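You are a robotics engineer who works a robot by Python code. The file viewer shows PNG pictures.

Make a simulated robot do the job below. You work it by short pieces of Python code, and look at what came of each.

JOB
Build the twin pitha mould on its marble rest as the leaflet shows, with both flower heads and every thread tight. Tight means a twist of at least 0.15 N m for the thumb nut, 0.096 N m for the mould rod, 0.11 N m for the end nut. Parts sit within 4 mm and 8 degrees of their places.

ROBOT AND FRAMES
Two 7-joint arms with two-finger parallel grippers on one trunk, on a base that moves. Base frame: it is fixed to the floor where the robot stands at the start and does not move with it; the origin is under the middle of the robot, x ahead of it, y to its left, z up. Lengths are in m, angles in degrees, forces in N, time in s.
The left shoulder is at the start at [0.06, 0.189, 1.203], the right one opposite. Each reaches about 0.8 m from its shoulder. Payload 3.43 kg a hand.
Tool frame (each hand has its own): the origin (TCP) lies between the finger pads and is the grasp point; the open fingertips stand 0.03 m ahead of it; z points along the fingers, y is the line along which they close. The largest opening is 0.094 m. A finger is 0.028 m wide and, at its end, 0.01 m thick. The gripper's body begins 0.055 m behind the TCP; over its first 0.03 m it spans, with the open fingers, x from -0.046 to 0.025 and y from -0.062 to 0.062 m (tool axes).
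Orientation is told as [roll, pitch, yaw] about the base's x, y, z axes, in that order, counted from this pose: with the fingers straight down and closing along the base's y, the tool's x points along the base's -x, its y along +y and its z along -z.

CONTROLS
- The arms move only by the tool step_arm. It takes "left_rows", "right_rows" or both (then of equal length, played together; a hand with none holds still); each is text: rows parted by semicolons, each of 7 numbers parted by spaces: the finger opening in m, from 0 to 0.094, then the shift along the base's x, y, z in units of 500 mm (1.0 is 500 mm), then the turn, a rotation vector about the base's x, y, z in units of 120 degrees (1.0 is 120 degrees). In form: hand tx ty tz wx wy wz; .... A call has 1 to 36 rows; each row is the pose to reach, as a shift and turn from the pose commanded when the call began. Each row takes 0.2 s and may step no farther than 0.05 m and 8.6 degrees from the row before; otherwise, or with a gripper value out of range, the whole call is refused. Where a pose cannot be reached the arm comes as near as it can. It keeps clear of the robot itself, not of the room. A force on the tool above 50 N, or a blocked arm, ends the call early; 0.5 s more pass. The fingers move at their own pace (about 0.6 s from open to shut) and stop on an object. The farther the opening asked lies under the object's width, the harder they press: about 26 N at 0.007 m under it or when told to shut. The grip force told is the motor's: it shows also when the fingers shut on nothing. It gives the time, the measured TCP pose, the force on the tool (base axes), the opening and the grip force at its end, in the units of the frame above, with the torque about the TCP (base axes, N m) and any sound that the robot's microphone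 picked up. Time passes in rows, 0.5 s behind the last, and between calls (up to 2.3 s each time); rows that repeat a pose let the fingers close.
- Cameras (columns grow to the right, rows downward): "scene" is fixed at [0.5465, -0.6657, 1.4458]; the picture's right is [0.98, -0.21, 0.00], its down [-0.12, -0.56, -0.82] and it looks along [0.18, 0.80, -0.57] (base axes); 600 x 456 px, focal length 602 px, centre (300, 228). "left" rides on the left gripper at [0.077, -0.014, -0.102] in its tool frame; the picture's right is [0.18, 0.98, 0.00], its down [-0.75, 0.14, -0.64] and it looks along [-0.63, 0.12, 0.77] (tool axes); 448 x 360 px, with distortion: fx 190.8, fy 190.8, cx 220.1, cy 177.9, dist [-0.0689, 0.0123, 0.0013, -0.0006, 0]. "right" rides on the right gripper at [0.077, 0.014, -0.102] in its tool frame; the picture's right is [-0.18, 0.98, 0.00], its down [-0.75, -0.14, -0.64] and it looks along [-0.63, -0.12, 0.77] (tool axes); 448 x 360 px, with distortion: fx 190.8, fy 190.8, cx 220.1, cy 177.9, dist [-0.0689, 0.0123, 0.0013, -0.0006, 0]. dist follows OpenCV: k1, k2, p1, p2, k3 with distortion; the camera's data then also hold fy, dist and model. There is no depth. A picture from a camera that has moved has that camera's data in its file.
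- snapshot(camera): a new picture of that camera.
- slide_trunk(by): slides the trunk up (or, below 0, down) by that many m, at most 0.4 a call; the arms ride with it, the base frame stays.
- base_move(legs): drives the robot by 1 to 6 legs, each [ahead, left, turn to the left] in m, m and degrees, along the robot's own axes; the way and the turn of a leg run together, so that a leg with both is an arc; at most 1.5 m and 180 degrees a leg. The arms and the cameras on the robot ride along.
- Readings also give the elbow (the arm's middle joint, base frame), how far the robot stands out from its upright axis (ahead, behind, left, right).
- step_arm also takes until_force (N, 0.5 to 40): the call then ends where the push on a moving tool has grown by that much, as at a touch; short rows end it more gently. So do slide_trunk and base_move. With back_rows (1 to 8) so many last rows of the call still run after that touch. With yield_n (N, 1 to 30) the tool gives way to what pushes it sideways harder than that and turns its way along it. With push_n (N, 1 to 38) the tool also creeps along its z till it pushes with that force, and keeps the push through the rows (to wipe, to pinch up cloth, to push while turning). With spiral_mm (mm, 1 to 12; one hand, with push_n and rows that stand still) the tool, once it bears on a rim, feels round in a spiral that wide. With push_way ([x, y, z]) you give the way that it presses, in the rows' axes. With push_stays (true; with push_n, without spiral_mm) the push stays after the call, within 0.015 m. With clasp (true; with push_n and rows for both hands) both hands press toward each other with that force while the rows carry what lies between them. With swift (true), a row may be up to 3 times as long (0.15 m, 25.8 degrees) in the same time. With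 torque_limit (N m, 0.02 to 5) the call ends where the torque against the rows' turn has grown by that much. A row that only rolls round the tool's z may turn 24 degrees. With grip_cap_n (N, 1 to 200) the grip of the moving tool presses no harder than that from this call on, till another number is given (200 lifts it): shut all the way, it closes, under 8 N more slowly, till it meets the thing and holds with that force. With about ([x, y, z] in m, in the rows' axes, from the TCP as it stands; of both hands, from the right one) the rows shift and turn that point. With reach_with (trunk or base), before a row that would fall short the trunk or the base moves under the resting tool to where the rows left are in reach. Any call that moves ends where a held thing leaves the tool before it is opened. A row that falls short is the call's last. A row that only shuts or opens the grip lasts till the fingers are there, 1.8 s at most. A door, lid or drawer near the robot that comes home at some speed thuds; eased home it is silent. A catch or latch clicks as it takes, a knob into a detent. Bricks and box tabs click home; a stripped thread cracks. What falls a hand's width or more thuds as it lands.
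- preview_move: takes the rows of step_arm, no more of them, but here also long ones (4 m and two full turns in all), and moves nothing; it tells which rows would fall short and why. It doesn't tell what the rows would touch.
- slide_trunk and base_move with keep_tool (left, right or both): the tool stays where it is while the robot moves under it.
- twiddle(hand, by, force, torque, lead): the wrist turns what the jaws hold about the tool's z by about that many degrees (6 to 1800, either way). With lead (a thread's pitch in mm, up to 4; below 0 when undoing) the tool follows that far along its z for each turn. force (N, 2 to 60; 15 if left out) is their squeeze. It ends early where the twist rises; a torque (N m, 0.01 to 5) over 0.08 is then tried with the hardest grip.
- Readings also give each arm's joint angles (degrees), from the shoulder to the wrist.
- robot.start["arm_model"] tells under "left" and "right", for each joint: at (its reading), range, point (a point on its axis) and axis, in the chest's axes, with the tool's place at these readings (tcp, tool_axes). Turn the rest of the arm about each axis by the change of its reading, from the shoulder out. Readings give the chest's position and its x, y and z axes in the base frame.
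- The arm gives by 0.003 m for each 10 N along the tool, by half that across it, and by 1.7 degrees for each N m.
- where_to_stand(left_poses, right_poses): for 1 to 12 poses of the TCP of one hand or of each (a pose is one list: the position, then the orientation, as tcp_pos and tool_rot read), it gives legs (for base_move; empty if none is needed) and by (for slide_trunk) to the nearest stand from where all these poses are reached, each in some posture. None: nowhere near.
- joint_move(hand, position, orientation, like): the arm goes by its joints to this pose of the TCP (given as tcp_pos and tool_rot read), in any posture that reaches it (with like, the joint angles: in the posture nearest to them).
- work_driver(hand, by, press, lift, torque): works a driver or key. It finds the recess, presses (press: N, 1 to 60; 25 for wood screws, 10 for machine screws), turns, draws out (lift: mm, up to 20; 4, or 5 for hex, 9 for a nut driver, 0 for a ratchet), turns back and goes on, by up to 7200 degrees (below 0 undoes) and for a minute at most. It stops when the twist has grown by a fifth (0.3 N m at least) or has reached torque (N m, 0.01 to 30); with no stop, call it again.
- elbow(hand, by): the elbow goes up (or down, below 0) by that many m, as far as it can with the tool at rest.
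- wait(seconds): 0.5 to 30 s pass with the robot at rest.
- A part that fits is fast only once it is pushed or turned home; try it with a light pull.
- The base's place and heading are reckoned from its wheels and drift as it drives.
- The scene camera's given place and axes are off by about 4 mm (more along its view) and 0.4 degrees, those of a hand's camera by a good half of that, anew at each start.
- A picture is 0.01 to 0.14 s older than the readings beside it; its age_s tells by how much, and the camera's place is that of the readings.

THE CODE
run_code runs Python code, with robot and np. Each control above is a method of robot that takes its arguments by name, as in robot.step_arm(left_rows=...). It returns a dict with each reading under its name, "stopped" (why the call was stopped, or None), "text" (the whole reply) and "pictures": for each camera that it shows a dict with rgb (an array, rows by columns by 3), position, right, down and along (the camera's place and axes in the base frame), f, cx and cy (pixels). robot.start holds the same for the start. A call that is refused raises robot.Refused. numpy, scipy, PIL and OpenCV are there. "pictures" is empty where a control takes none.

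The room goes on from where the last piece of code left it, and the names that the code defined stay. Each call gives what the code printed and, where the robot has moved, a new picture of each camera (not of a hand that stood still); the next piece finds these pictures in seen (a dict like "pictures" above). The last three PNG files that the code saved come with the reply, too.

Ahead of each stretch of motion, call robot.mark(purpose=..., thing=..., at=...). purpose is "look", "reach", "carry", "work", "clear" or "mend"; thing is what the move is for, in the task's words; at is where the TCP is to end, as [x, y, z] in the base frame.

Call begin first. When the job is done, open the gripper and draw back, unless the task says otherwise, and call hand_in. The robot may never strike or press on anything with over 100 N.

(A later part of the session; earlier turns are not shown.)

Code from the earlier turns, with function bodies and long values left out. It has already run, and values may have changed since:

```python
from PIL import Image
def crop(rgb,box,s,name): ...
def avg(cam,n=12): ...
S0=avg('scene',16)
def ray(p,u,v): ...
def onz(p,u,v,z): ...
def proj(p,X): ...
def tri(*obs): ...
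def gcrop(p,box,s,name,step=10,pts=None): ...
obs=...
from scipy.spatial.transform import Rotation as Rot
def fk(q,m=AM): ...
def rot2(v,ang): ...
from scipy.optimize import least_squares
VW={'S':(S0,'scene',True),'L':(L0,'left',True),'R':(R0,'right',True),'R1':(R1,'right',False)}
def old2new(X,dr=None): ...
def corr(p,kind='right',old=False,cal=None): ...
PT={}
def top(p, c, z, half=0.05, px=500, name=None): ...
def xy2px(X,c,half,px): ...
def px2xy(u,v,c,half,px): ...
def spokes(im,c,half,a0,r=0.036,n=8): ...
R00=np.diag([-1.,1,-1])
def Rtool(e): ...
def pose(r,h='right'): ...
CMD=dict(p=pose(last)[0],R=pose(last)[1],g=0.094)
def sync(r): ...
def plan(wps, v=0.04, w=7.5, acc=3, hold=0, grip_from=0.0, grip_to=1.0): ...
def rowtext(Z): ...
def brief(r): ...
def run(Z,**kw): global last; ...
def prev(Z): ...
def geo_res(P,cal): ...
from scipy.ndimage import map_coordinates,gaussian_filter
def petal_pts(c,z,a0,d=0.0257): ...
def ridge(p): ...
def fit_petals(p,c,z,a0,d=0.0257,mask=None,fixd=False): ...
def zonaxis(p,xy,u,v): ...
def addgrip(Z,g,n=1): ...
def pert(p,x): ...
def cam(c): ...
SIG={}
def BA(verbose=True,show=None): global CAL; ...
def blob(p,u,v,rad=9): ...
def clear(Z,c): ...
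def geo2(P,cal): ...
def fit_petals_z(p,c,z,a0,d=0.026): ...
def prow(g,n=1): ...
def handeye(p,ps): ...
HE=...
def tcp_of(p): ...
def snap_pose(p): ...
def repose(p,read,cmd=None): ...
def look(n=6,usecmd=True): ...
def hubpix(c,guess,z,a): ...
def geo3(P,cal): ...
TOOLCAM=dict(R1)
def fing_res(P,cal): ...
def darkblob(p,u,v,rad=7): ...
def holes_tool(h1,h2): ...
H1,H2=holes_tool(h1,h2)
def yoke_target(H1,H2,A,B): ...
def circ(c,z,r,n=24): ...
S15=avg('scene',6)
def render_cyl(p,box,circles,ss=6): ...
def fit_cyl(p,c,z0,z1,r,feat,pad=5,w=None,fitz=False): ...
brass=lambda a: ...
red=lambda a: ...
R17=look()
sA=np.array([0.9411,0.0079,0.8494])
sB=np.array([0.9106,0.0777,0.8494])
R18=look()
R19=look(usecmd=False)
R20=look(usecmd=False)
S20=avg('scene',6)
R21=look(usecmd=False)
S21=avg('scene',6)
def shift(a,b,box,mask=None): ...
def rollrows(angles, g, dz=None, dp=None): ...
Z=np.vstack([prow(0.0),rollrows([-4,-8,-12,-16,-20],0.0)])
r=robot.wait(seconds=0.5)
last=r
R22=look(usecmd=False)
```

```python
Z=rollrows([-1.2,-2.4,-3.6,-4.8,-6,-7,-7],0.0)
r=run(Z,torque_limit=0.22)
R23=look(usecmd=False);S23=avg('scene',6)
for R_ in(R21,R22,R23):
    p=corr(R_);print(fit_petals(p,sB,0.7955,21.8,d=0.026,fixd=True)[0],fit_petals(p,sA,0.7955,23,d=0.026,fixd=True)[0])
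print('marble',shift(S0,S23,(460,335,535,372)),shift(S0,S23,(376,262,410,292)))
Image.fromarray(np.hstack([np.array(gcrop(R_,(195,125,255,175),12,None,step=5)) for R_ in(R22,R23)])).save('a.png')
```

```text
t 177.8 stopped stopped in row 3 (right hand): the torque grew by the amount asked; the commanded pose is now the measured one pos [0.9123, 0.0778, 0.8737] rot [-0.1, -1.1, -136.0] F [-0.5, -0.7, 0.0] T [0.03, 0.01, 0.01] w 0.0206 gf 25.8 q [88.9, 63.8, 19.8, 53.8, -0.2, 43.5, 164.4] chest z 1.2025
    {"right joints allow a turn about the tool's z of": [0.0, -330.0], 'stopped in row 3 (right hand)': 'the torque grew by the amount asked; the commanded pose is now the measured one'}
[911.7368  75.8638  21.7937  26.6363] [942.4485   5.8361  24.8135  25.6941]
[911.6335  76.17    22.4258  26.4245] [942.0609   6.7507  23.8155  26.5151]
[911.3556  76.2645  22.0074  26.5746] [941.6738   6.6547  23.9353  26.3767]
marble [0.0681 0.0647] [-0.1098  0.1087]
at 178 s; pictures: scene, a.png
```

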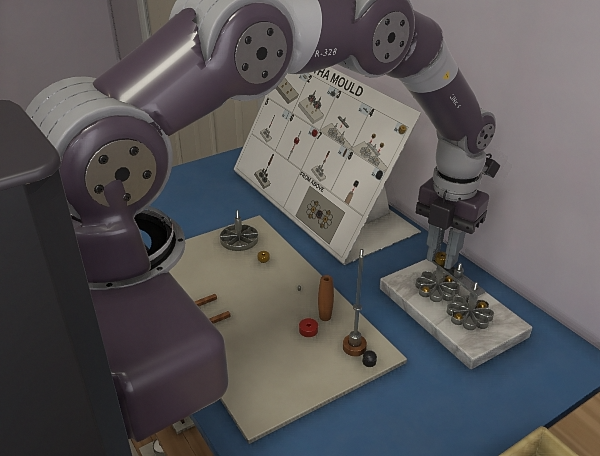

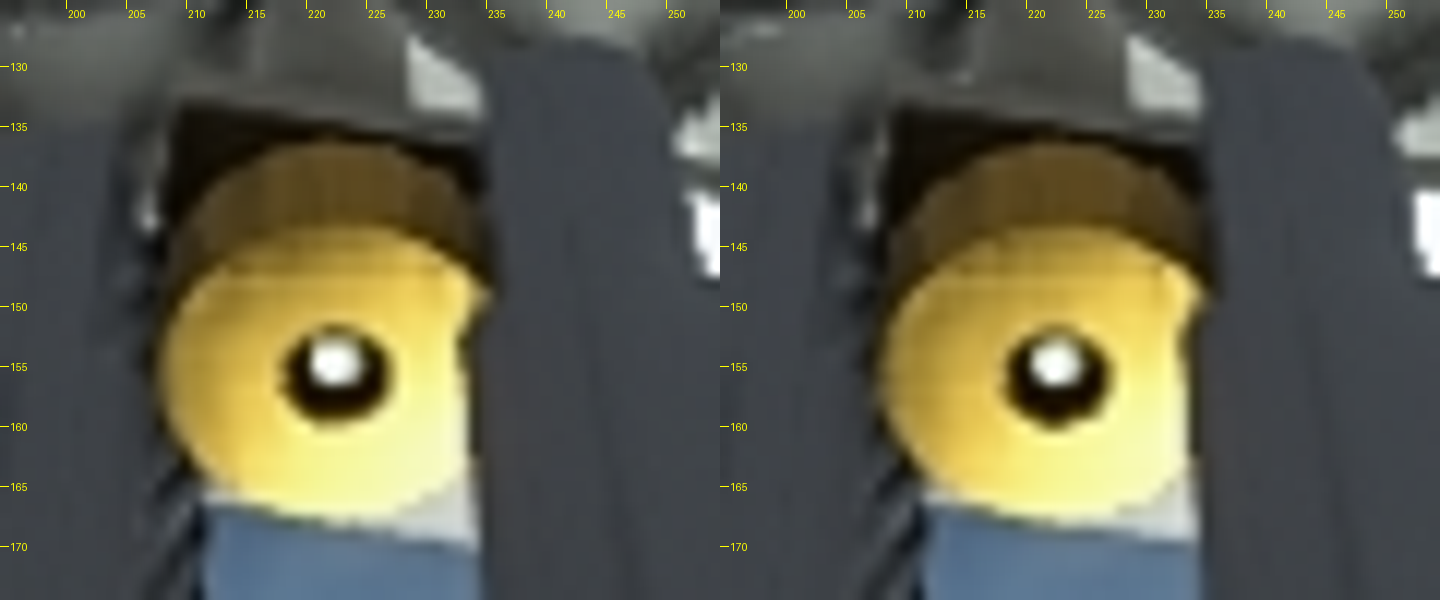

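```python
KF=dict(P=np.full(3,0.55**2),PR=0.12**2)
def sync(r):
    CMD['p'],CMD['R']=pose(r);KF['P']=np.full(3,0.6**2);KF['PR']=0.15**2
def kf_update(ps,rot=True):
    K=KF['P']/(KF['P']+0.55**2);CMD['p']=CMD['p']+K*(ps[0]-CMD['p']);KF['P']=KF['P']*(1-K)
    if rot:
        k=KF['PR']/(KF['PR']+0.25**2);e=Rot.from_matrix(ps[1]@CMD['R'].T).as_rotvec();CMD['R']=Rot.from_rotvec(k*e).as_matrix()@CMD['R'];KF['PR']*=1-k
def run(Z,**kw):
    global last
    r=robot.step_arm(right_rows=rowtext(Z),**kw); last=r; brief(r)
    CMD['g']=float(Z[-1,6])
    if r['stopped'] or 'push_n' in kw or 'yield_n' in kw: sync(r)
    else:
        d=np.linalg.norm(Z[-1,:3]-CMD['p'])
        CMD['R']=Rot.from_rotvec(Z[-1,3:6]).as_matrix()@CMD['R'];CMD['p']=Z[-1,:3].copy()
        KF['P']=KF['P']+(np.array([0.3,0.3,0.5])*min(1,0.3+d/0.15))**2;KF['PR']+=0.03**2
        kf_update(pose(r))
    return r
def look(n=6):
    p=avg('right',n);sp=snap_pose(p);kf_update(sp)
    Rt=Rot.from_matrix(np.array([sp[1],pose(last)[1]])).mean().as_matrix();pos=CMD['p'].copy()
    q=dict(p);A=Rt@HE[1];q.update(position=pos+Rt@HE[0],right=A[:,0],down=A[:,1],along=A[:,2],tcp=(pos,Rt));return q
def eul(R): return Rot.from_matrix(R@R00).as_euler('xyz',degrees=True)
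sync(last);CMD['p']=R23['tcp'][0].copy();CMD['R']=R23['tcp'][1].copy();KF['P']=np.full(3,0.45**2)
c=CMD['p'].copy()
robot.mark(purpose='clear',thing='thumb nut',at=[float(c[0]),float(c[1]),0.912])
Z=np.vstack([prow(0.032),plan([((c[0],c[1],0.912),[0,0,-130],0.034)],v=0.03,acc=2)]);Z[1:,6]=0.033
r=run(Z)
S24=avg('scene',6);R24=look()
n1=PT['n1']
robot.mark(purpose='reach',thing='thumb nut',at=[float(n1[0]),float(n1[1]),0.801])
Z=plan([((0.85,0.085,0.935),-95,0.034),((0.75,0.13,0.93),-45,0.034),((0.66,0.195,0.885),5,0.034),((n1[0],n1[1],0.838),23.6,0.034)],v=0.04,w=8.3,acc=2,hold=2)
prev(Z)
r=run(Z)
R25=look()
print(CMD['p'],eul(CMD['R']))
gcrop(R25,(180,95,270,165),14,'a.png',pts=proj(corr(R25),PT['n1'])-.5,step=5)
gcrop(R24,(140,60,330,190),7,'b.png')
```

```text
t 179.2 stopped None pos [0.9117, 0.0806, 0.9124] rot [0.0, -0.1, -130.0] F [0.7, -0.6, 0.0] T [0.0, -0.02, 0.02] w 0.0329 gf 0.0 q [88.9, 57.2, 20.6, 58.0, 0.0, 44.1, 158.3] chest z 1.2024
    {"right joints allow a turn about the tool's z of": [10.0, -330.0]}
22 rows: every row is in reach
t 183.7 stopped None pos [0.6314, 0.2169, 0.8385] rot [0.0, 0.0, 23.9] F [-0.1, -0.5, 0.2] T [-0.01, -0.02, -0.01] w 0.0336 gf 0.0 q [51.3, 50.2, 35.1, 73.0, 0.1, 21.6, 42.0] chest z 1.2009
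    {'right_mean force': [0.13, 0.17, -0.35], "right joints allow a turn about the tool's z of": [130.0, -210.0]}
[0.6318 0.2165 0.8374] [ 0.0058  0.0051 23.6589]
at 184 s; pictures: scene, right, a.png, b.png
```

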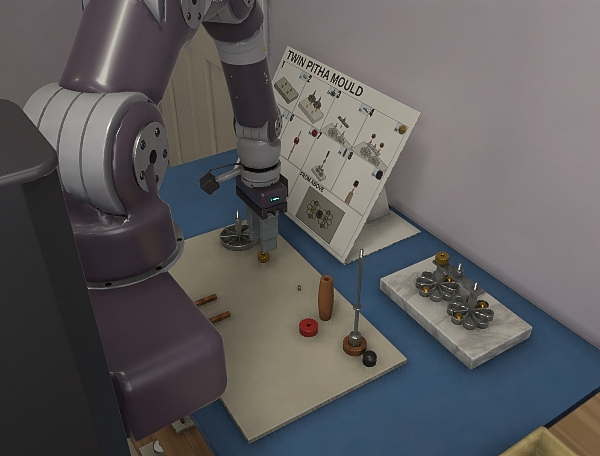

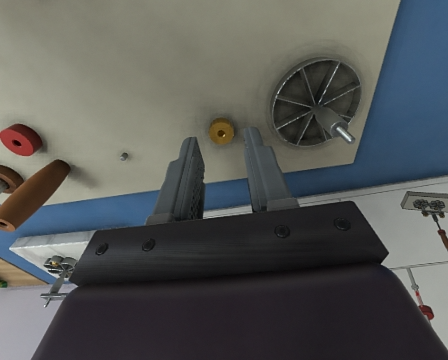

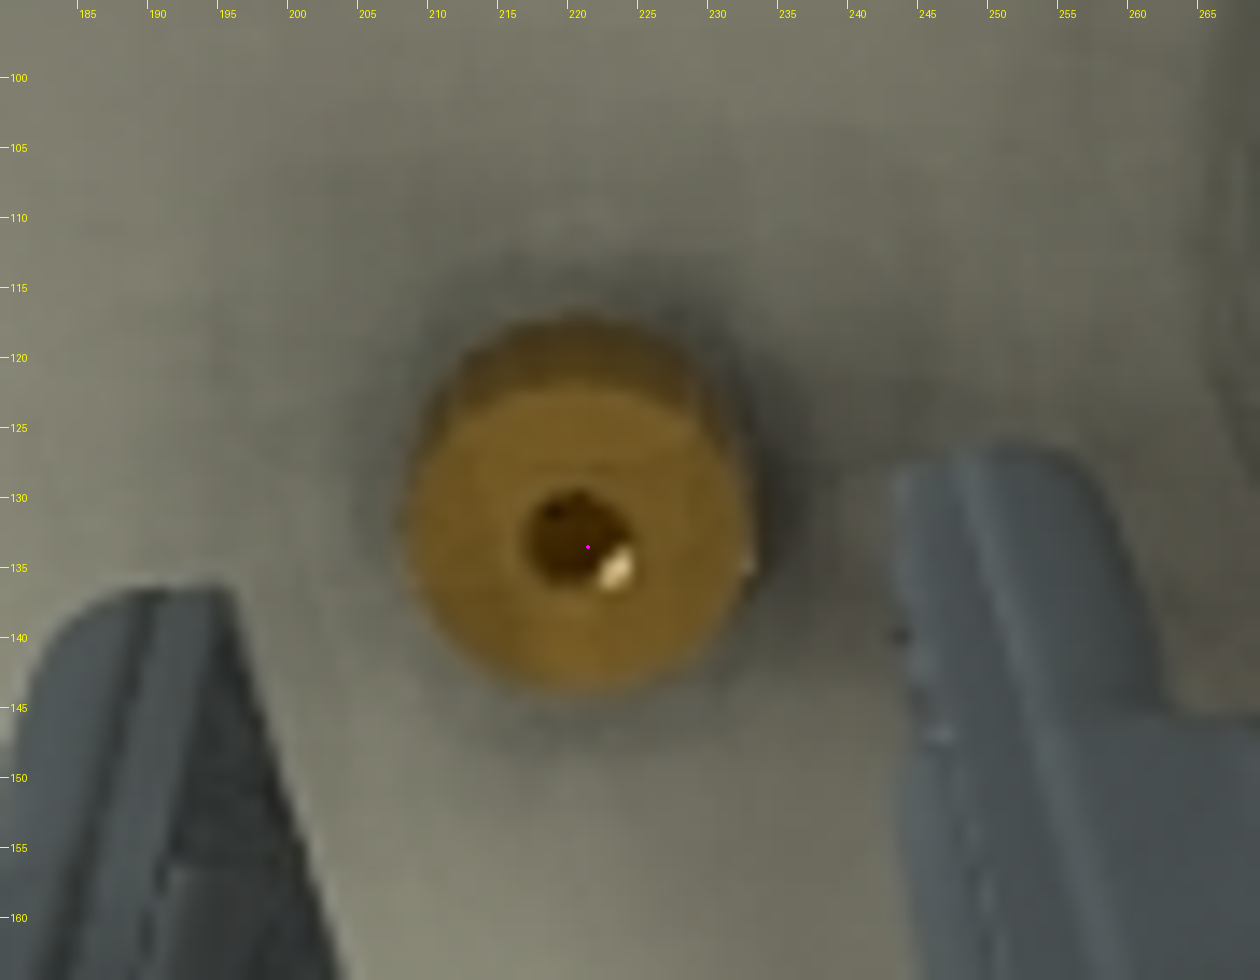

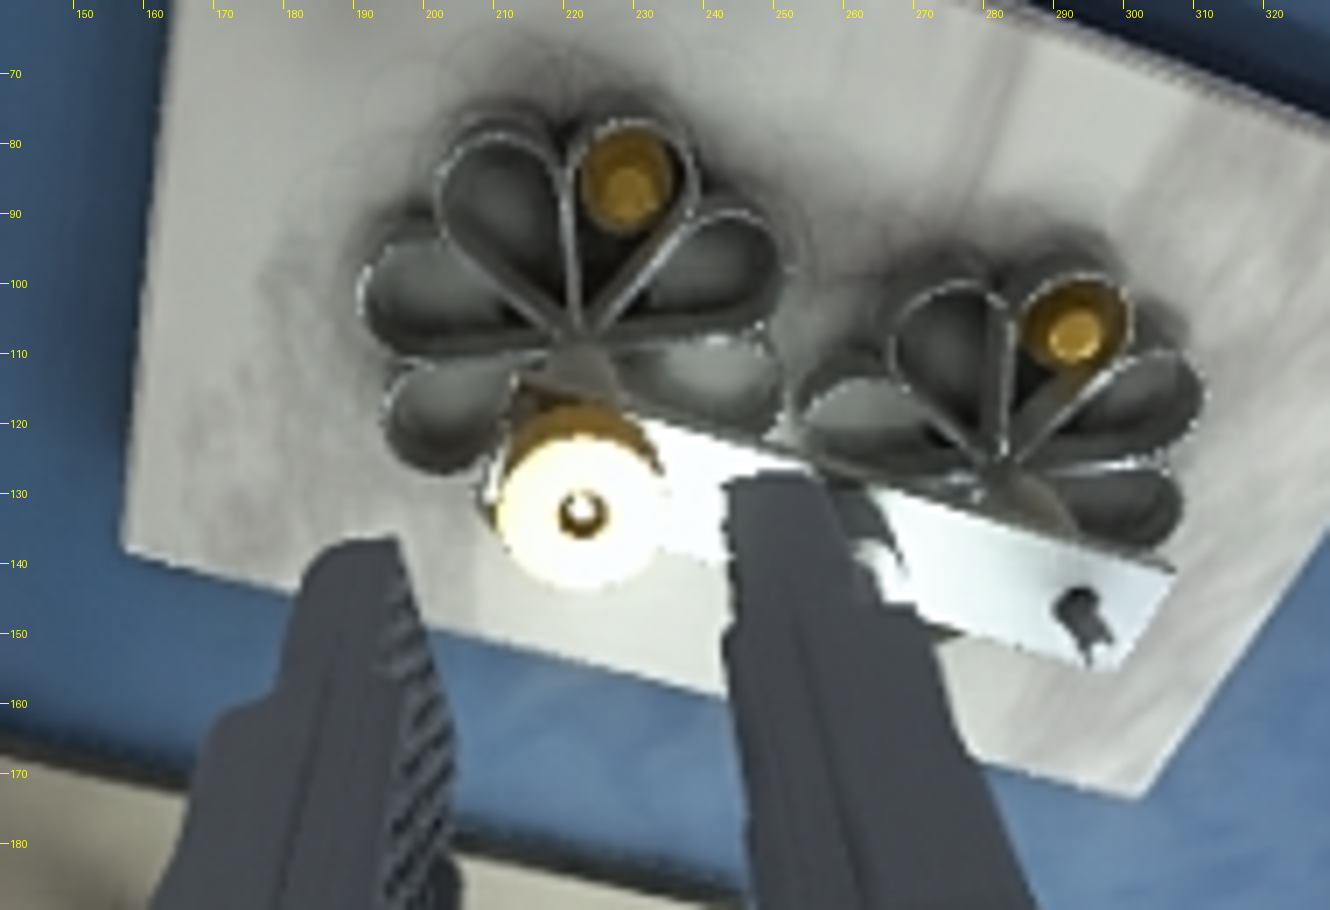

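```python
VW['R20']=(R20,'right',False);VW['R24']=(R24,'right',False);VW['R25']=(R25,'right',False)
obs['p1t']=dict(R5=(324.2,92.3),R9=(214.7,107.5),R10=(215.9,86.5),R15=(252.4,78.0))
obs['p2t']=dict(R5=(313.3,155.7),R20=(236.5,99.0),R24=(228.9,86.8))
obs['p3t']=dict(R5=(215.7,110.2),R9=(123.2,126.3),R8=(133.0,115.8),R10=(144.2,101.5),R15=(181.5,92.5))
obs['p4t']=dict(R9=(148.5,175.2),R8=(154.0,161.5),R10=(161.8,144.2),R20=(298.7,136.5),R24=(292.5,107.8))
obs['c1']=dict(S=(379.6,278.2),R20=(137.8,136.2),R24=(157.0,138.2));obs['c4']['R24']=(302.0,173.3)
for kk in(('c1','S'),('c1','R20'),('c1','R24'),('c4','R24')):SIG[kk]=0.8
obs['n1']['R25']=(220.8,133.3)
PT['p2t']=PT['p2']+[0,0,0.008];PT['p1t']=PT['p1']+[0,0,0.008];PT['p3t']=PT['p3']+[0,0,0.008]
def geo4(P,cal):
    o=[]
    for k in('p1','p2','p3'):o+=list((P[k]-P[k+'t'])[:2]/0.0005)
    o+=[(P['p1t']-P[k])[2]/0.0003 for k in('p2t','p3t','p4t')]+list((P['p1t']+P['p4t']-P['p2t']-P['p3t'])[:2]/0.0003)+[(P['c1']-P['c2'])[2]/0.0005]
    return o
extra=[fing_res,geo_res,geo2,geo3,geo4]
BA(show=['n1','n2','red','htop','m4','m1','sA','sB','rodtip','p1t','p2t','p3t','p4t','c1','c4','fing'])
TC=corr(TOOLCAM)
n1c=onz(corr(R25),221.3,133.8,PT['n1'][2]);print(n1c,CMD['p'])
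print(onz(TC,222.6+.5,156.8+.5,cam('R16')['tcp'][0][2]*0+R17['tcp'][0][2]-PT['n2'][2]))
for R_ in(R24,):
    p=corr(R_);print(fit_petals(p,sB,PT['sBh'][2],21.8,d=0.026)[0],fit_petals(p,sA,PT['sBh'][2],23,d=0.026)[0])
q=corr(S24,'scene',True);print(fit_petals(q,sA,PT['sBh'][2],23.2,d=0.026,fixd=True),fit_petals(q,sB,PT['sBh'][2],22.2,d=0.026,fixd=True))
print(shift(S15,S24,(472,281,479,289)),shift(S15,S24,(447,312,494,330)))
```

```text
scene [-0.1  3.  -2.8] [-0.21  0.23  0.08] sd [2.6 2.1 1.5]
left [-0.7  1.5 -5.3] [ 0.06 -0.12  0.11] sd [1.3 1.4 1.2]
right [-1.5 -2.9  5.1] [ 0.04  0.09 -0.13] sd [0.2 0.5 0.7]
drift [-0.0007  0.    ] 4.203792383417914
{'R20': ([-0.2, -0.1, 0.1], [-0.04, 0.05, -0.01]), 'R24': ([0.2, 0.1, -0.1], [0.05, -0.04, 0.02]), 'R25': ([0.0, 0.1, 0.0], [0.02, -0.0, 0.01])}
n1 [0.6324 0.216  0.7825] sd [0.4 0.4 1. ] {'S': 0.2, 'L': 0.0, 'R1': 0.4, 'R2': 0.4, 'R16': 0.1, 'R25': 0.2}
n2 [0.7048 0.1518 0.7823] sd [0.5 0.4 1. ] {'S': 0.1, 'L': 0.3, 'R2': 0.2, 'R3': 0.2, 'R16': 0.1}
red [0.6851 0.0256 0.7809] sd [0.4 0.3 0.9] {'S': 0.1, 'L': 0.3, 'R2': 0.4, 'R3': 0.5, 'R16': 0.2, 'R7': 0.3}
rodtip [ 0.7489 -0.0209  0.9559] sd [0.6 0.7 1. ] {'S': 0.1, 'L': 0.1}
m1 [0.3925 0.2587 0.7675] sd [0.6 0.7 1. ] {'S': 0.2, 'L': 0.2, 'R': 0.2}
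c4 [ 0.912  -0.0818  0.784 ] sd [0.6 0.7 1.1] {'S': 1.0, 'R4': 0.4, 'R24': 0.4}
sA [0.9411 0.008  0.8493] sd [0.4 0.3 0.9] {'R8': 0.0, 'R9': 0.2, 'R10': 0.3, 'R6': 0.3, 'S': 0.1}
sB [0.9106 0.0778 0.8492] sd [0.5 0.4 0.9] {'R10': 0.5, 'S': 0.2}
fing [-0.0005  0.0006 -0.0001] sd [0.2 0.2 0.7] {}
htop [0.7166 0.0527 0.8486] sd [0.5 0.5 0.9] {'R16': 0.1, 'S': 0.2}
m4 [ 0.8224 -0.0534  0.7681] sd [0.6 0.6 1. ] {'R16': 0.2, 'S': 0.2}
p1t [0.8871 0.067  0.7966] sd [0.3 0.3 0.9] {'R5': 0.3, 'R9': 0.2, 'R10': 0.1, 'R15': 0.4}
p2t [0.9352 0.0873 0.7965] sd [0.3 0.3 0.9] {'R5': 0.1, 'R20': 0.2, 'R24': 0.1}
p3t [ 0.9177 -0.0021  0.7967] sd [0.3 0.3 0.9] {'R5': 0.3, 'R9': 0.4, 'R8': 0.3, 'R10': 0.3, 'R15': 0.1}
p4t [0.9655 0.018  0.7966] sd [0.3 0.3 0.9] {'R9': 0.3, 'R8': 0.5, 'R10': 0.1, 'R20': 0.2, 'R24': 0.7}
c1 [0.8244 0.1163 0.7838] sd [0.9 0.7 1.2] {'S': 0.5, 'R20': 0.2, 'R24': 0.4}
[0.6323 0.2157 0.7825] [0.6318 0.2165 0.8374]
[-0.0003  0.0001  0.0182]
[910.4803  75.9871  21.8626  26.2169] [941.07     5.7742  24.8987  26.1415]
(array([942.0903,   7.8413,  22.8087,  25.6393]), np.float64(-3.9252031699609073)) (array([910.9845,  77.6898,  22.5219,  25.7254]), np.float64(-3.6076099075905264))
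[ 0.2607 -0.0731] [0.2152 0.0384]
at 184 s; pictures: none, as the robot has not moved
```

```python
gN=np.array([0.6324,0.2159,0.8012])
Z=plan([(gN,23.6,0.032)],v=0.018,acc=2,hold=1);Z=addgrip(Z,0)
r=run(Z)
R26=look()
zt=R26['tcp'][0][2]-PT['n1'][2];print(zt,R26['tcp'][0])
axis_px=proj(TC,np.array([[0,0,zt]]))-.5;print(axis_px)
gcrop(R26,(185,115,260,185),16,'a.png',pts=np.vstack([axis_px,proj(TC,circ((0,0),zt,0.0105))-.5]),step=5)
```

```text
t 185.4 stopped None pos [0.6314, 0.2148, 0.8013] rot [-0.3, 0.2, 23.6] F [-0.7, -0.2, 0.7] T [0.0, -0.01, -0.01] w 0.021 gf 26.2 q [51.4, 56.9, 34.9, 68.5, 0.1, 20.0, 42.0] chest z 1.2008
    {'right_mean force': [0.17, -0.31, 0.22], "right joints allow a turn about the tool's z of": [130.0, -210.0]}
0.018519148087817072 [0.6322 0.2156 0.801 ]
[[222.3531 156.2226]]
at 185 s; pictures: scene, right, a.png
```

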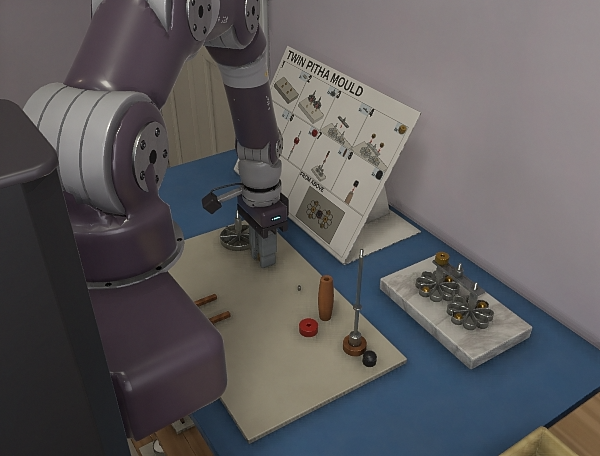

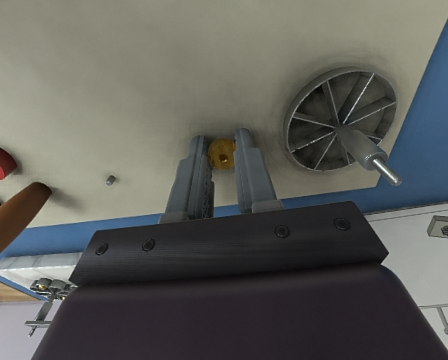

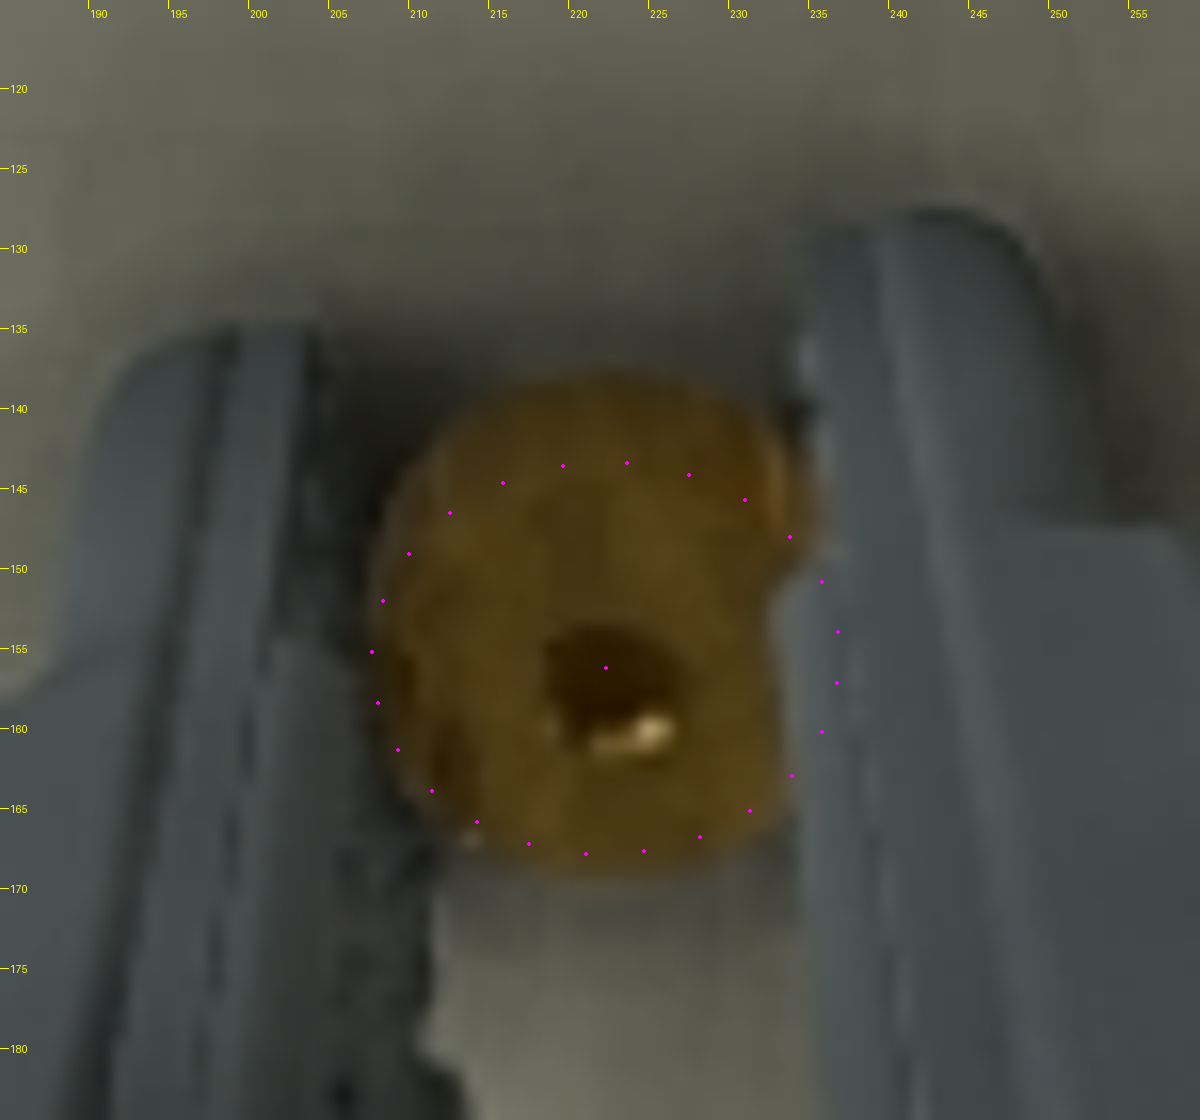

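```python
offN=onz(TC,222.7+.5,157.7+.5,zt);print(offN)
sA=np.array([0.9416,0.0077,0.8493]);yawN=113.6
tN=sA-Rtool([0,0,yawN])@np.array([offN[0],offN[1],0]);print(tN)
robot.mark(purpose='carry',thing='thumb nut',at=[float(tN[0]),float(tN[1]),0.876])
Z=plan([((gN[0],gN[1],0.83),None,0),((0.70,0.165,0.895),45,0),((0.82,0.075,0.925),80,0),((0.925,0.014,0.915),108,0),((tN[0],tN[1],0.887),yawN,0)],v=0.04,w=8,hold=2)
print(clear(Z,PT['rodtip']));prev(Z)
r=run(Z)
R27=look();S27=avg('scene',6)
p=corr(R27);tp,tR=R27['tcp'];print(tp,eul(tR),'nut',tp+tR@offN,tp+tR@np.array([offN[0],offN[1],0.033]))
print(fit_petals(p,sA,PT['sAh'][2],23.2,d=0.026))
gcrop(R27,(160,75,290,200),9,'a.png',pts=proj(p,np.array([sA,PT['p3t'],PT['p4t']]))-.5)
gcrop(S27,(445,245,505,320),14,'b.png',pts=proj(cam('S'),np.vstack([sA,circ(sA,tp[2]-zt,0.0105)]))-.5,step=5)
```

```text
[-0.0013  0.      0.0185]
[0.9421 0.0065 0.8493]
(np.float64(0.119), array([0.814 , 0.0791, 0.9247]))
17 rows: every row is in reach
t 188.9 stopped None pos [0.9424, 0.0067, 0.8885] rot [0.0, 0.1, 113.4] F [-0.5, 0.6, -0.4] T [-0.01, -0.01, -0.03] w 0.021 gf 26.0 q [97.7, 60.2, 21.2, 56.1, -0.2, 42.4, -93.7] chest z 1.2032
    {'right_mean force': [0.31, 0.19, -1.0], "right joints allow a turn about the tool's z of": [260.0, -70.0]}
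[0.9423 0.0061 0.8876] [  0.0107   0.2025 113.353 ] nut [0.9418 0.0072 0.8691] [0.9418 0.0072 0.8546]
(array([940.3791,   8.6905,  23.472 ,  25.9664]), np.float64(-4.473015340833803))
at 189 s; pictures: scene, right, a.png, b.png
```

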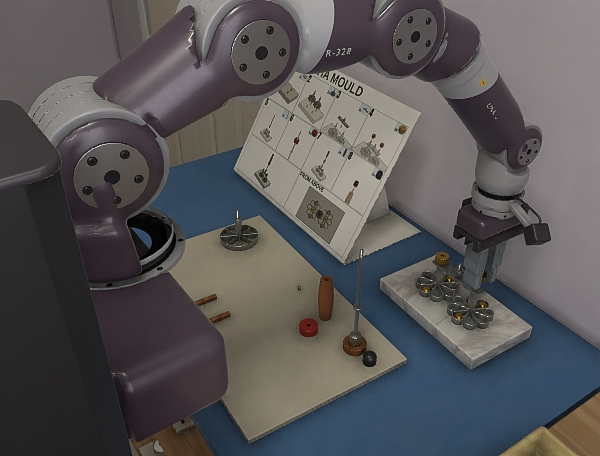

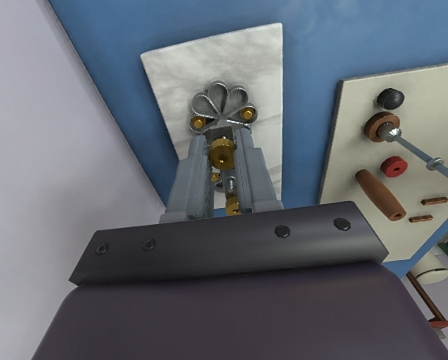

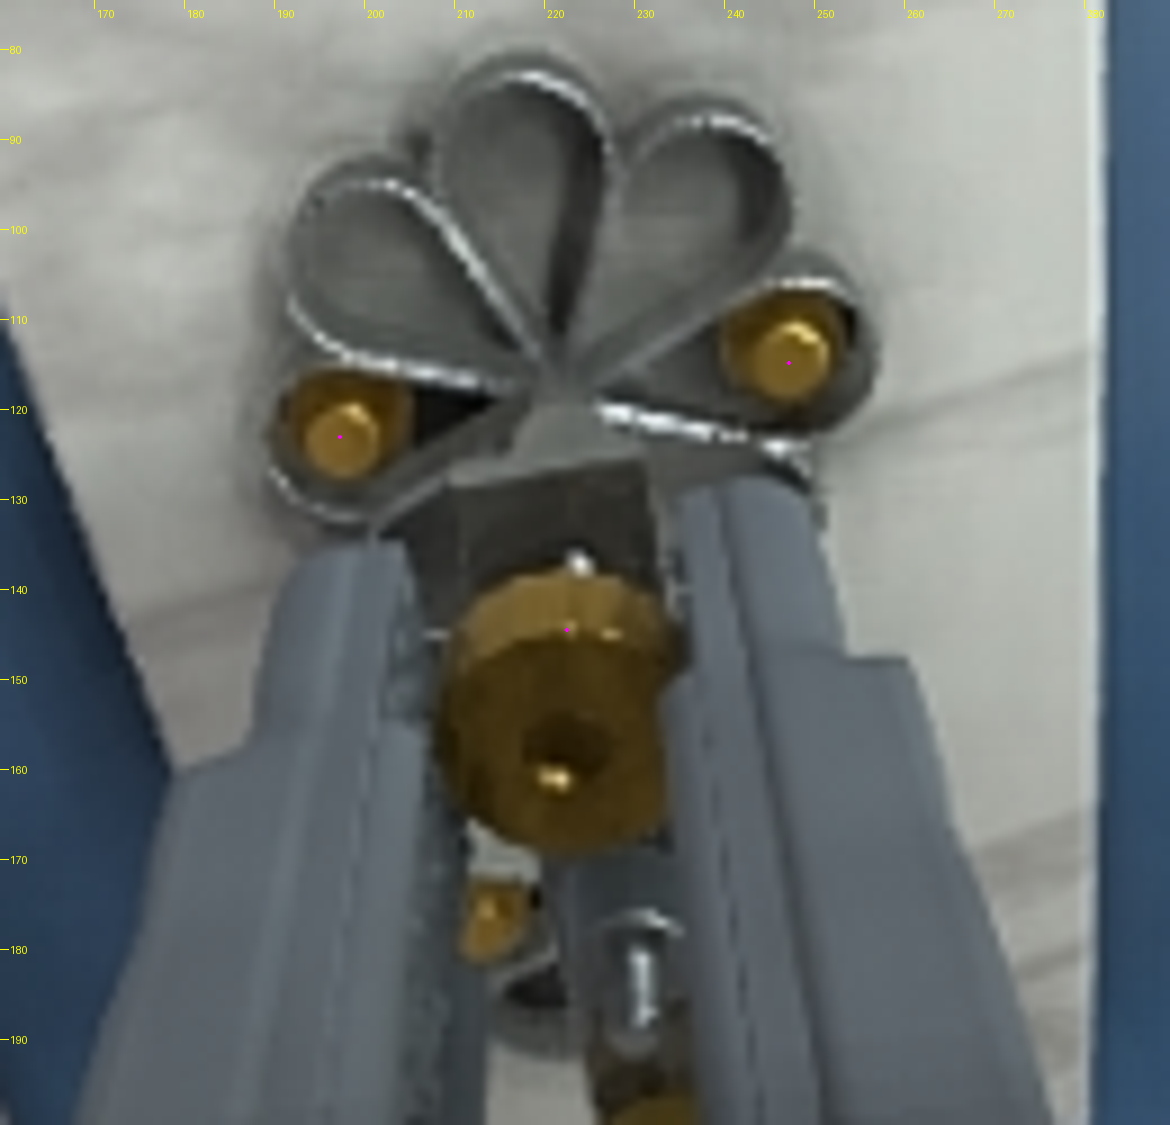

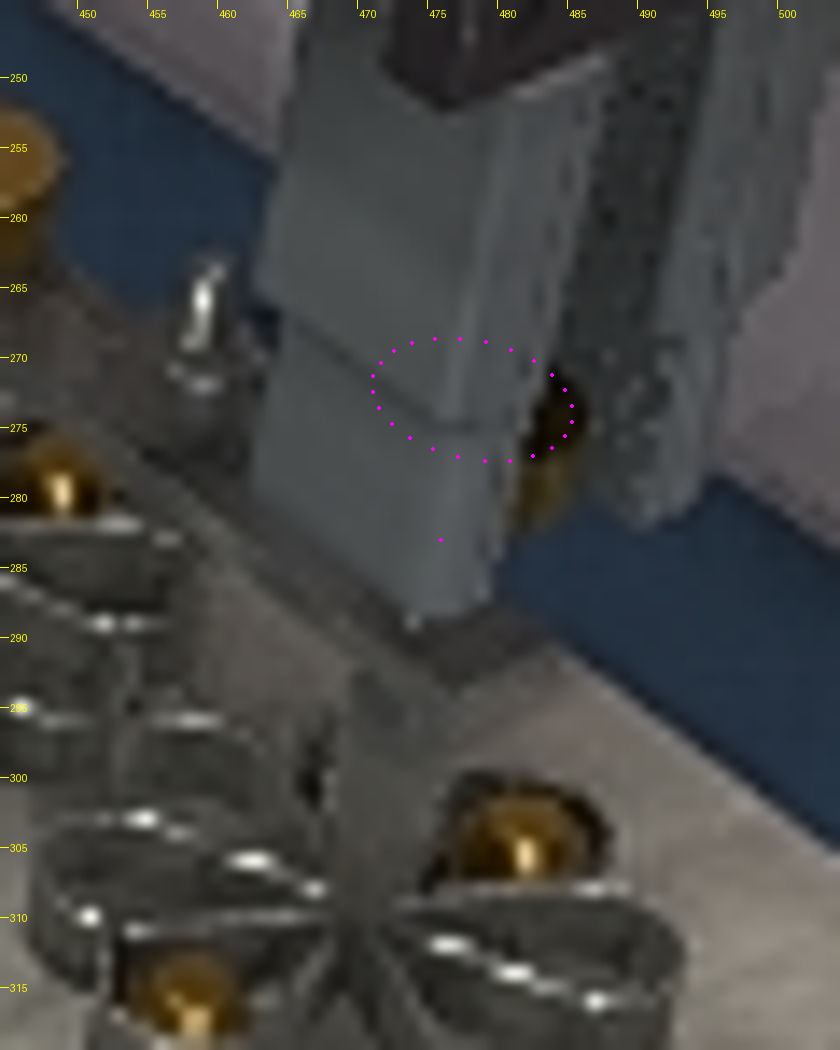

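```python
p=corr(R27)
print('pegs',onz(p,247.4+.5,114.4+.5,0.7966),PT['p3t'],onz(p,197.4+.5,123.3+.5,0.7966),PT['p4t'])
cs=[onz(TC,u+.5,v+.5,0.0327) for u,v in((158.5,146.5),(165.5,163.8),(287,126.5),(286.5,147))];print(np.array(cs),H1,H2)
e1=onz(p,209.3+.5,128.7+.5,0.8395);e2=onz(p,231+.5,125.7+.5,0.8395);print(e1,e2,np.linalg.norm(e1-e2))
tdir=np.array([-0.4,0.9165,0]);print('hole from the bar end',(e1+e2)/2+tdir*0.0125)
print('centre stud',onz(p,230.2+.5,189.5+.5,0.8615))
p24=corr(R24);print('R24 pegs',onz(p24,229.4,87.3,0.7966),PT['p2t'],onz(p24,293,108.3,0.7966),PT['p4t'])
print('R24 stud A', onz(p24,293.3+.5,146.3+.5,0.8395),'nut B',onz(p24,222.6+.5,132.8+.5,0.8535))
f=fit_petals(p,sA,PT['sAh'][2],23.2,d=0.026)
gcrop(R27,(180,75,265,145),14,'a.png',pts=proj(p,petal_pts(f[0][:2]/1000,PT['sAh'][2],f[0][2],f[0][3]/1000))-.5,step=5)
Image.fromarray(np.hstack([np.array(gcrop(R_,(455,275,495,330),16,None,step=5)) for R_ in(S15,S24)])).save('b.png')
```

```text
pegs [ 0.9176 -0.0025  0.7966] [ 0.9177 -0.0021  0.7967] [0.9653 0.0183 0.7966] [0.9655 0.018  0.7966]
[[ 0.0089 -0.049   0.0327]
 [-0.008  -0.0495  0.0327]
 [ 0.0079  0.0494  0.0327]
 [-0.0097  0.0496  0.0327]] [-0.0005 -0.038   0.0327] [-0.001   0.0379  0.0327]
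[0.9542 0.0012 0.8395] [ 0.9376 -0.0053  0.8395] 0.017835798414646074
hole from the bar end [0.9409 0.0094 0.8395]
centre stud [0.9263 0.0434 0.8615]
R24 pegs [0.935  0.087  0.7966] [0.9352 0.0873 0.7965] [0.9645 0.0173 0.7966] [0.9655 0.018  0.7966]
R24 stud A [0.9413 0.0064 0.8395] nut B [0.9114 0.0768 0.8535]
at 189 s; pictures: a.png, b.png
```

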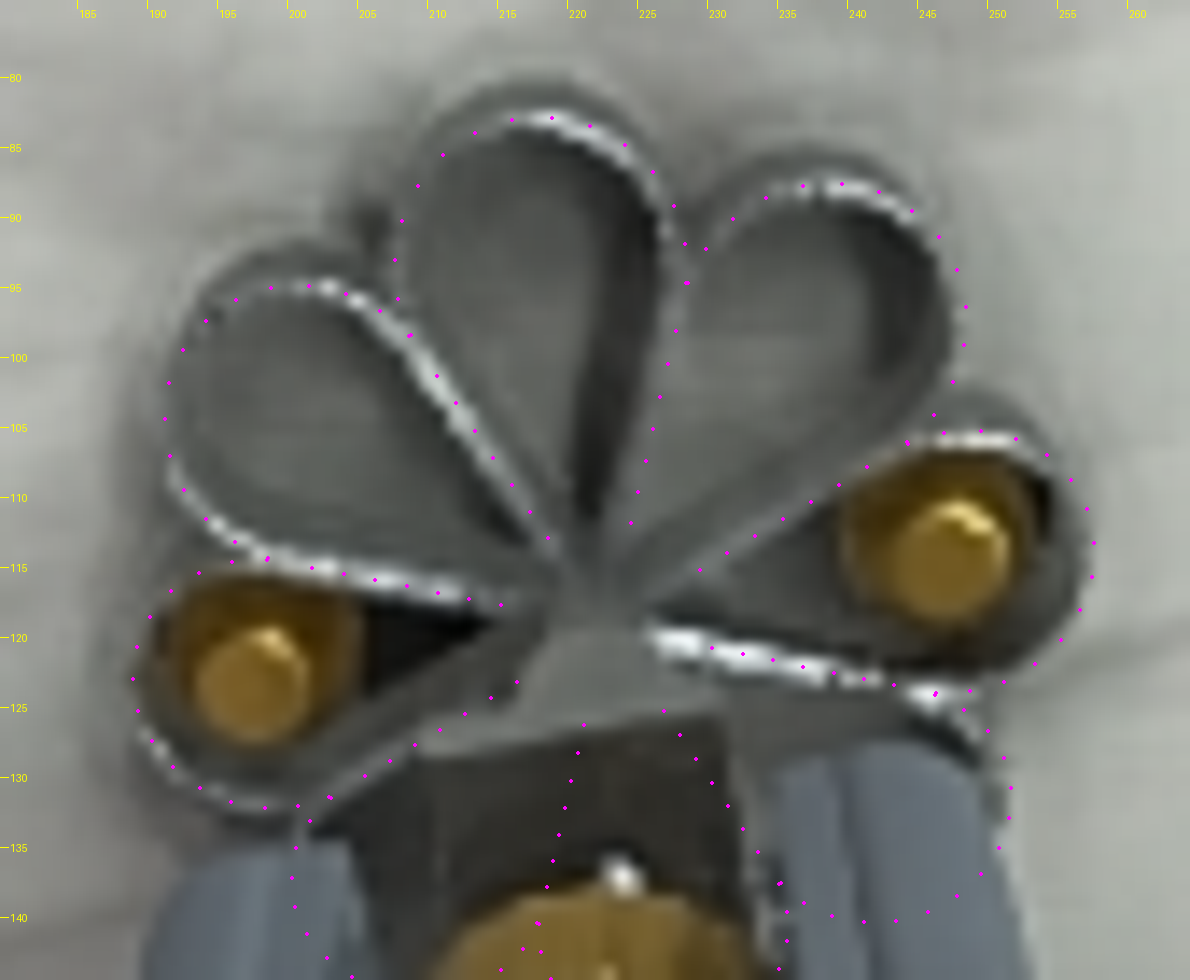

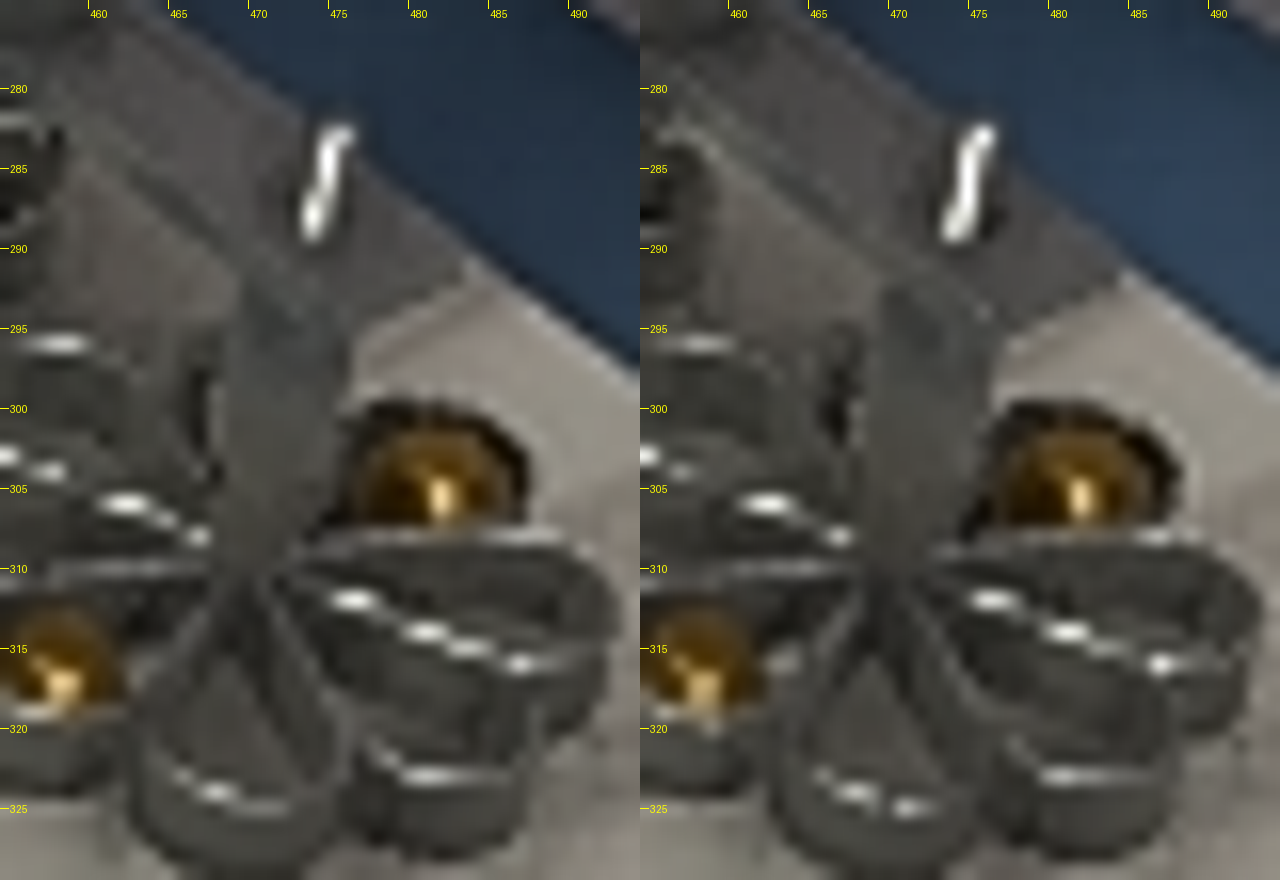

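```python
c=CMD['p']+np.array([-0.0006,0.0008,0])
Z=plan([((c[0],c[1],0.885),None,0),((c[0],c[1],0.8735),None,0)],v=0.0013,acc=1,hold=2)
r=run(Z,until_force=3)
R28=look();S28=avg('scene',6)
p=corr(R28);tp,tR=R28['tcp'];print(tp,tp+tR@offN)
print(fit_petals(p,sA,PT['sAh'][2],23.2,d=0.026),shift(S27,S28,(462,312,494,330)))
gcrop(R28,(160,75,290,200),9,'a.png',pts=proj(p,np.array([PT['p3t'],PT['p4t']]))-.5)
gcrop(S28,(445,255,505,335),12,'b.png',step=5)
```

```text
t 191.0 stopped stopped in row 8 (right hand): the force on the tool changed by as much as was asked; the commanded pose now lies on the row's line, as far along as the tool got pos [0.9423, 0.0064, 0.8827] rot [0.2, 0.3, 113.3] F [-0.1, -0.5, 0.1] T [0.04, -0.01, 0.0] w 0.021 gf 25.8 q [97.6, 61.0, 21.3, 55.7, -0.2, 42.0, -93.5] chest z 1.2031
    {"right joints allow a turn about the tool's z of": [260.0, -70.0], 'stopped in row 8 (right hand)': "the force on the tool changed by as much as was asked; the commanded pose now lies on the row's line, as far along as the tool got"}
[0.9414 0.0056 0.8826] [0.9408 0.0067 0.8641]
(array([940.366 ,   7.1875,  23.2058,  25.9637]), np.float64(-4.345185067715118)) [0.0658 0.1278]
at 191 s; pictures: scene, right, a.png, b.png
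```

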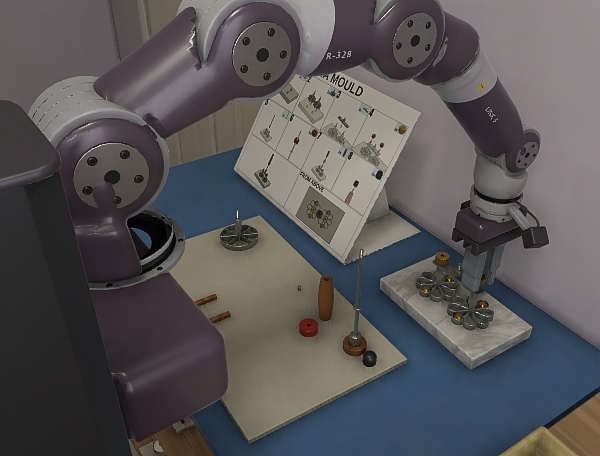

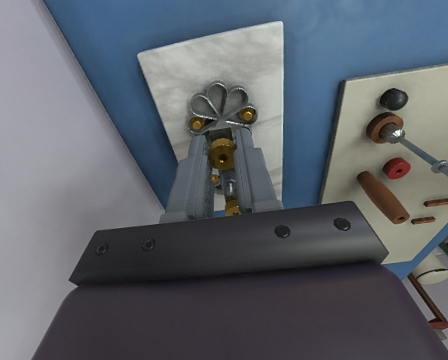

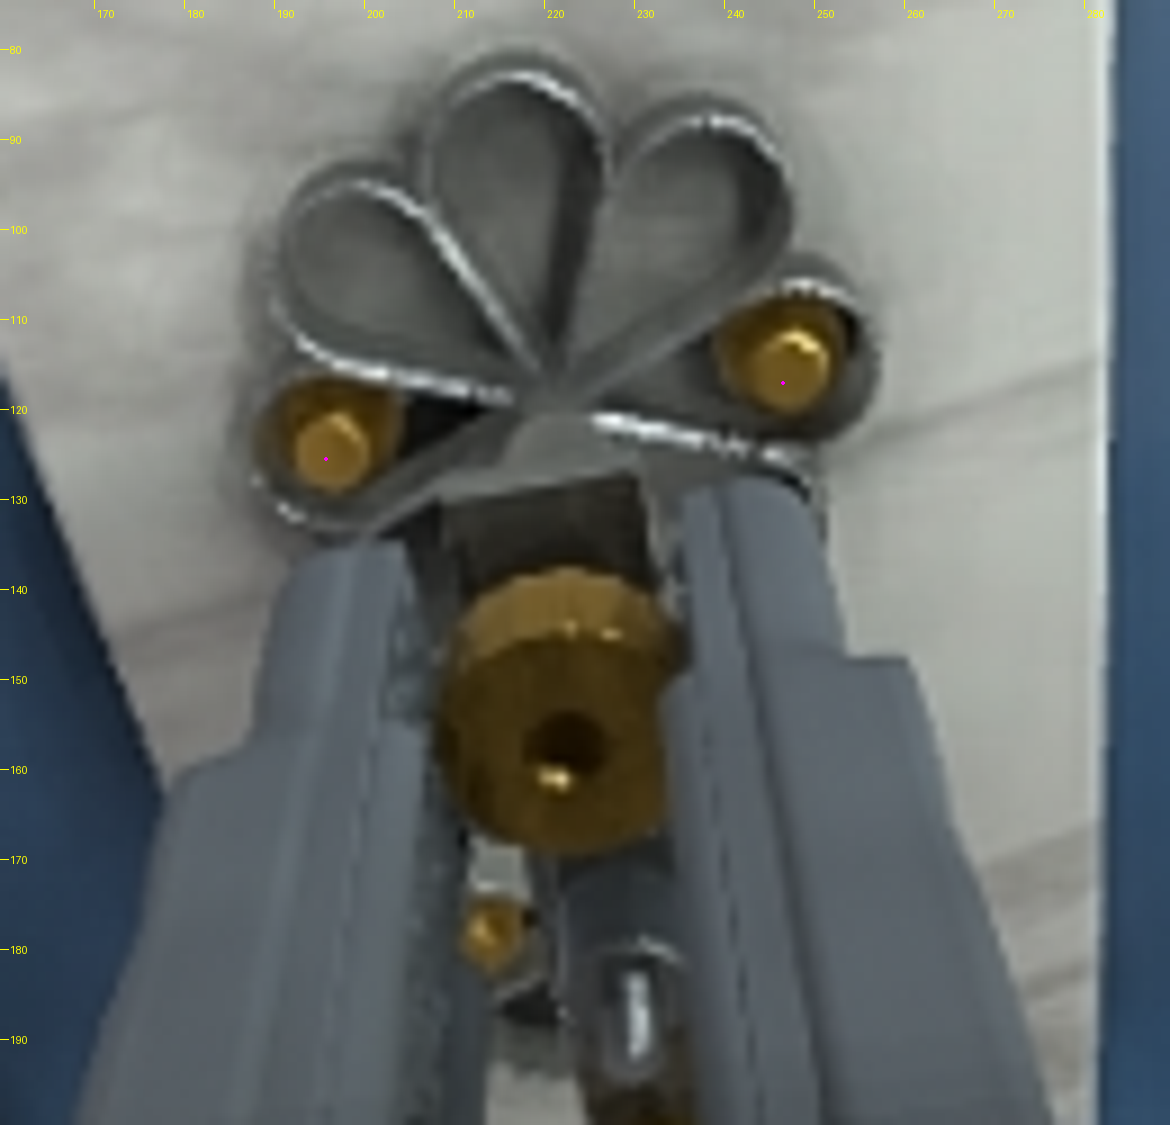

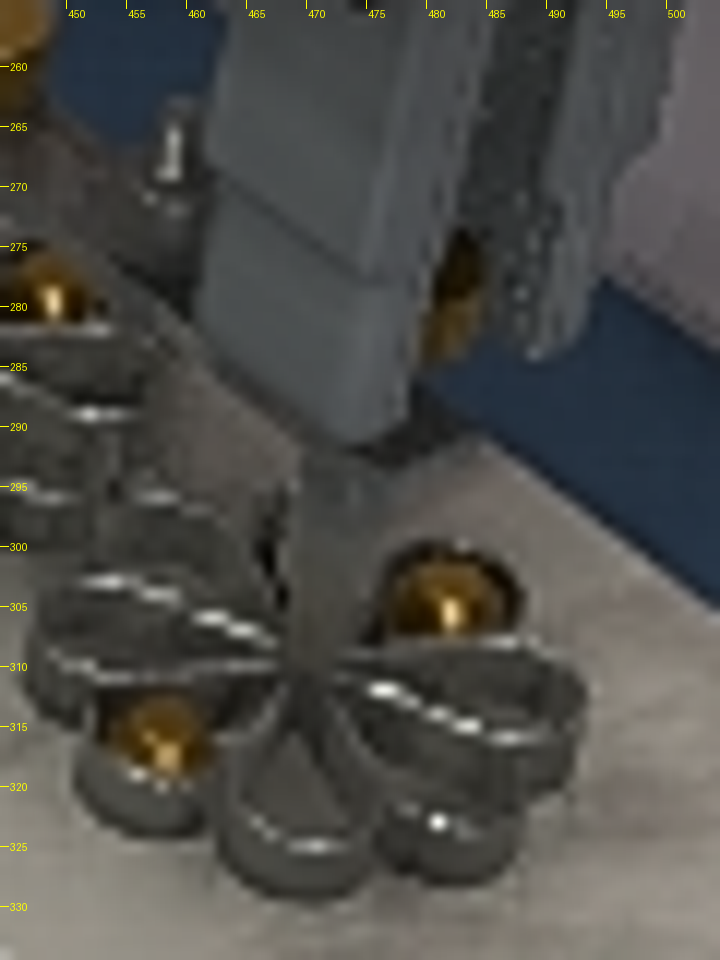

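```python
p=corr(R28);tp,tR=R28['tcp']
T=lambda X:(tR.T@(np.array(X)-tp)*1000).round(2)
print('pegs',onz(p,247.2+.5,115.5+.5,0.7966)-PT['p3t'],onz(p,196.3+.5,124.7+.5,0.7966)-PT['p4t'])
e1=onz(p,208.3+.5,130.2+.5,0.8395);e2=onz(p,230.4+.5,127.1+.5,0.8395);print(np.linalg.norm(e1-e2))
f=fit_petals(p,sA,PT['sAh'][2],23.2,d=0.026)[0]
up=lambda X:np.r_[X[:2],0.8493]
print('stud by bar end',T(up((e1+e2)/2+tdir*0.0114)),'by hub',T(up(f[:2]/1000)),'nut',offN*1000)
# the first nut, which went in, by the same means
p=corr(R18);tp,tR=R18['tcp'];f=fit_petals(p,sB,PT['sAh'][2],23.2,d=0.026)[0];print('first: hub',T(up(f[:2]/1000)),'nut',onz(TC,223.1,157.3,0.0182)*1000)
p=corr(R19);tp,tR=R19['tcp'];f=fit_petals(p,sB,PT['sAh'][2]+0.0013,23.2,d=0.026)[0];print('first, in: hub',T(up(f[:2]/1000)))
Image.fromarray(np.hstack([np.array(gcrop(R_,(200,120,245,175),11,None,step=5)) for R_ in(R18,R27,R28)])).save('a.png')
```

```text
pegs [-0.0002 -0.0016 -0.0001] [-0.0005 -0.001   0.    ]
0.017635357927122952
stud by bar end [-1.43 -0.35 33.31] by hub [-1.96  0.24 33.31] nut [-1.3036  0.0259 18.5191]
first: hub [-0.63 -0.13 38.07] nut [-0.3115  0.1219 18.2   ]
first, in: hub [-0.96  0.36 26.26]
at 191 s; pictures: a.png
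```

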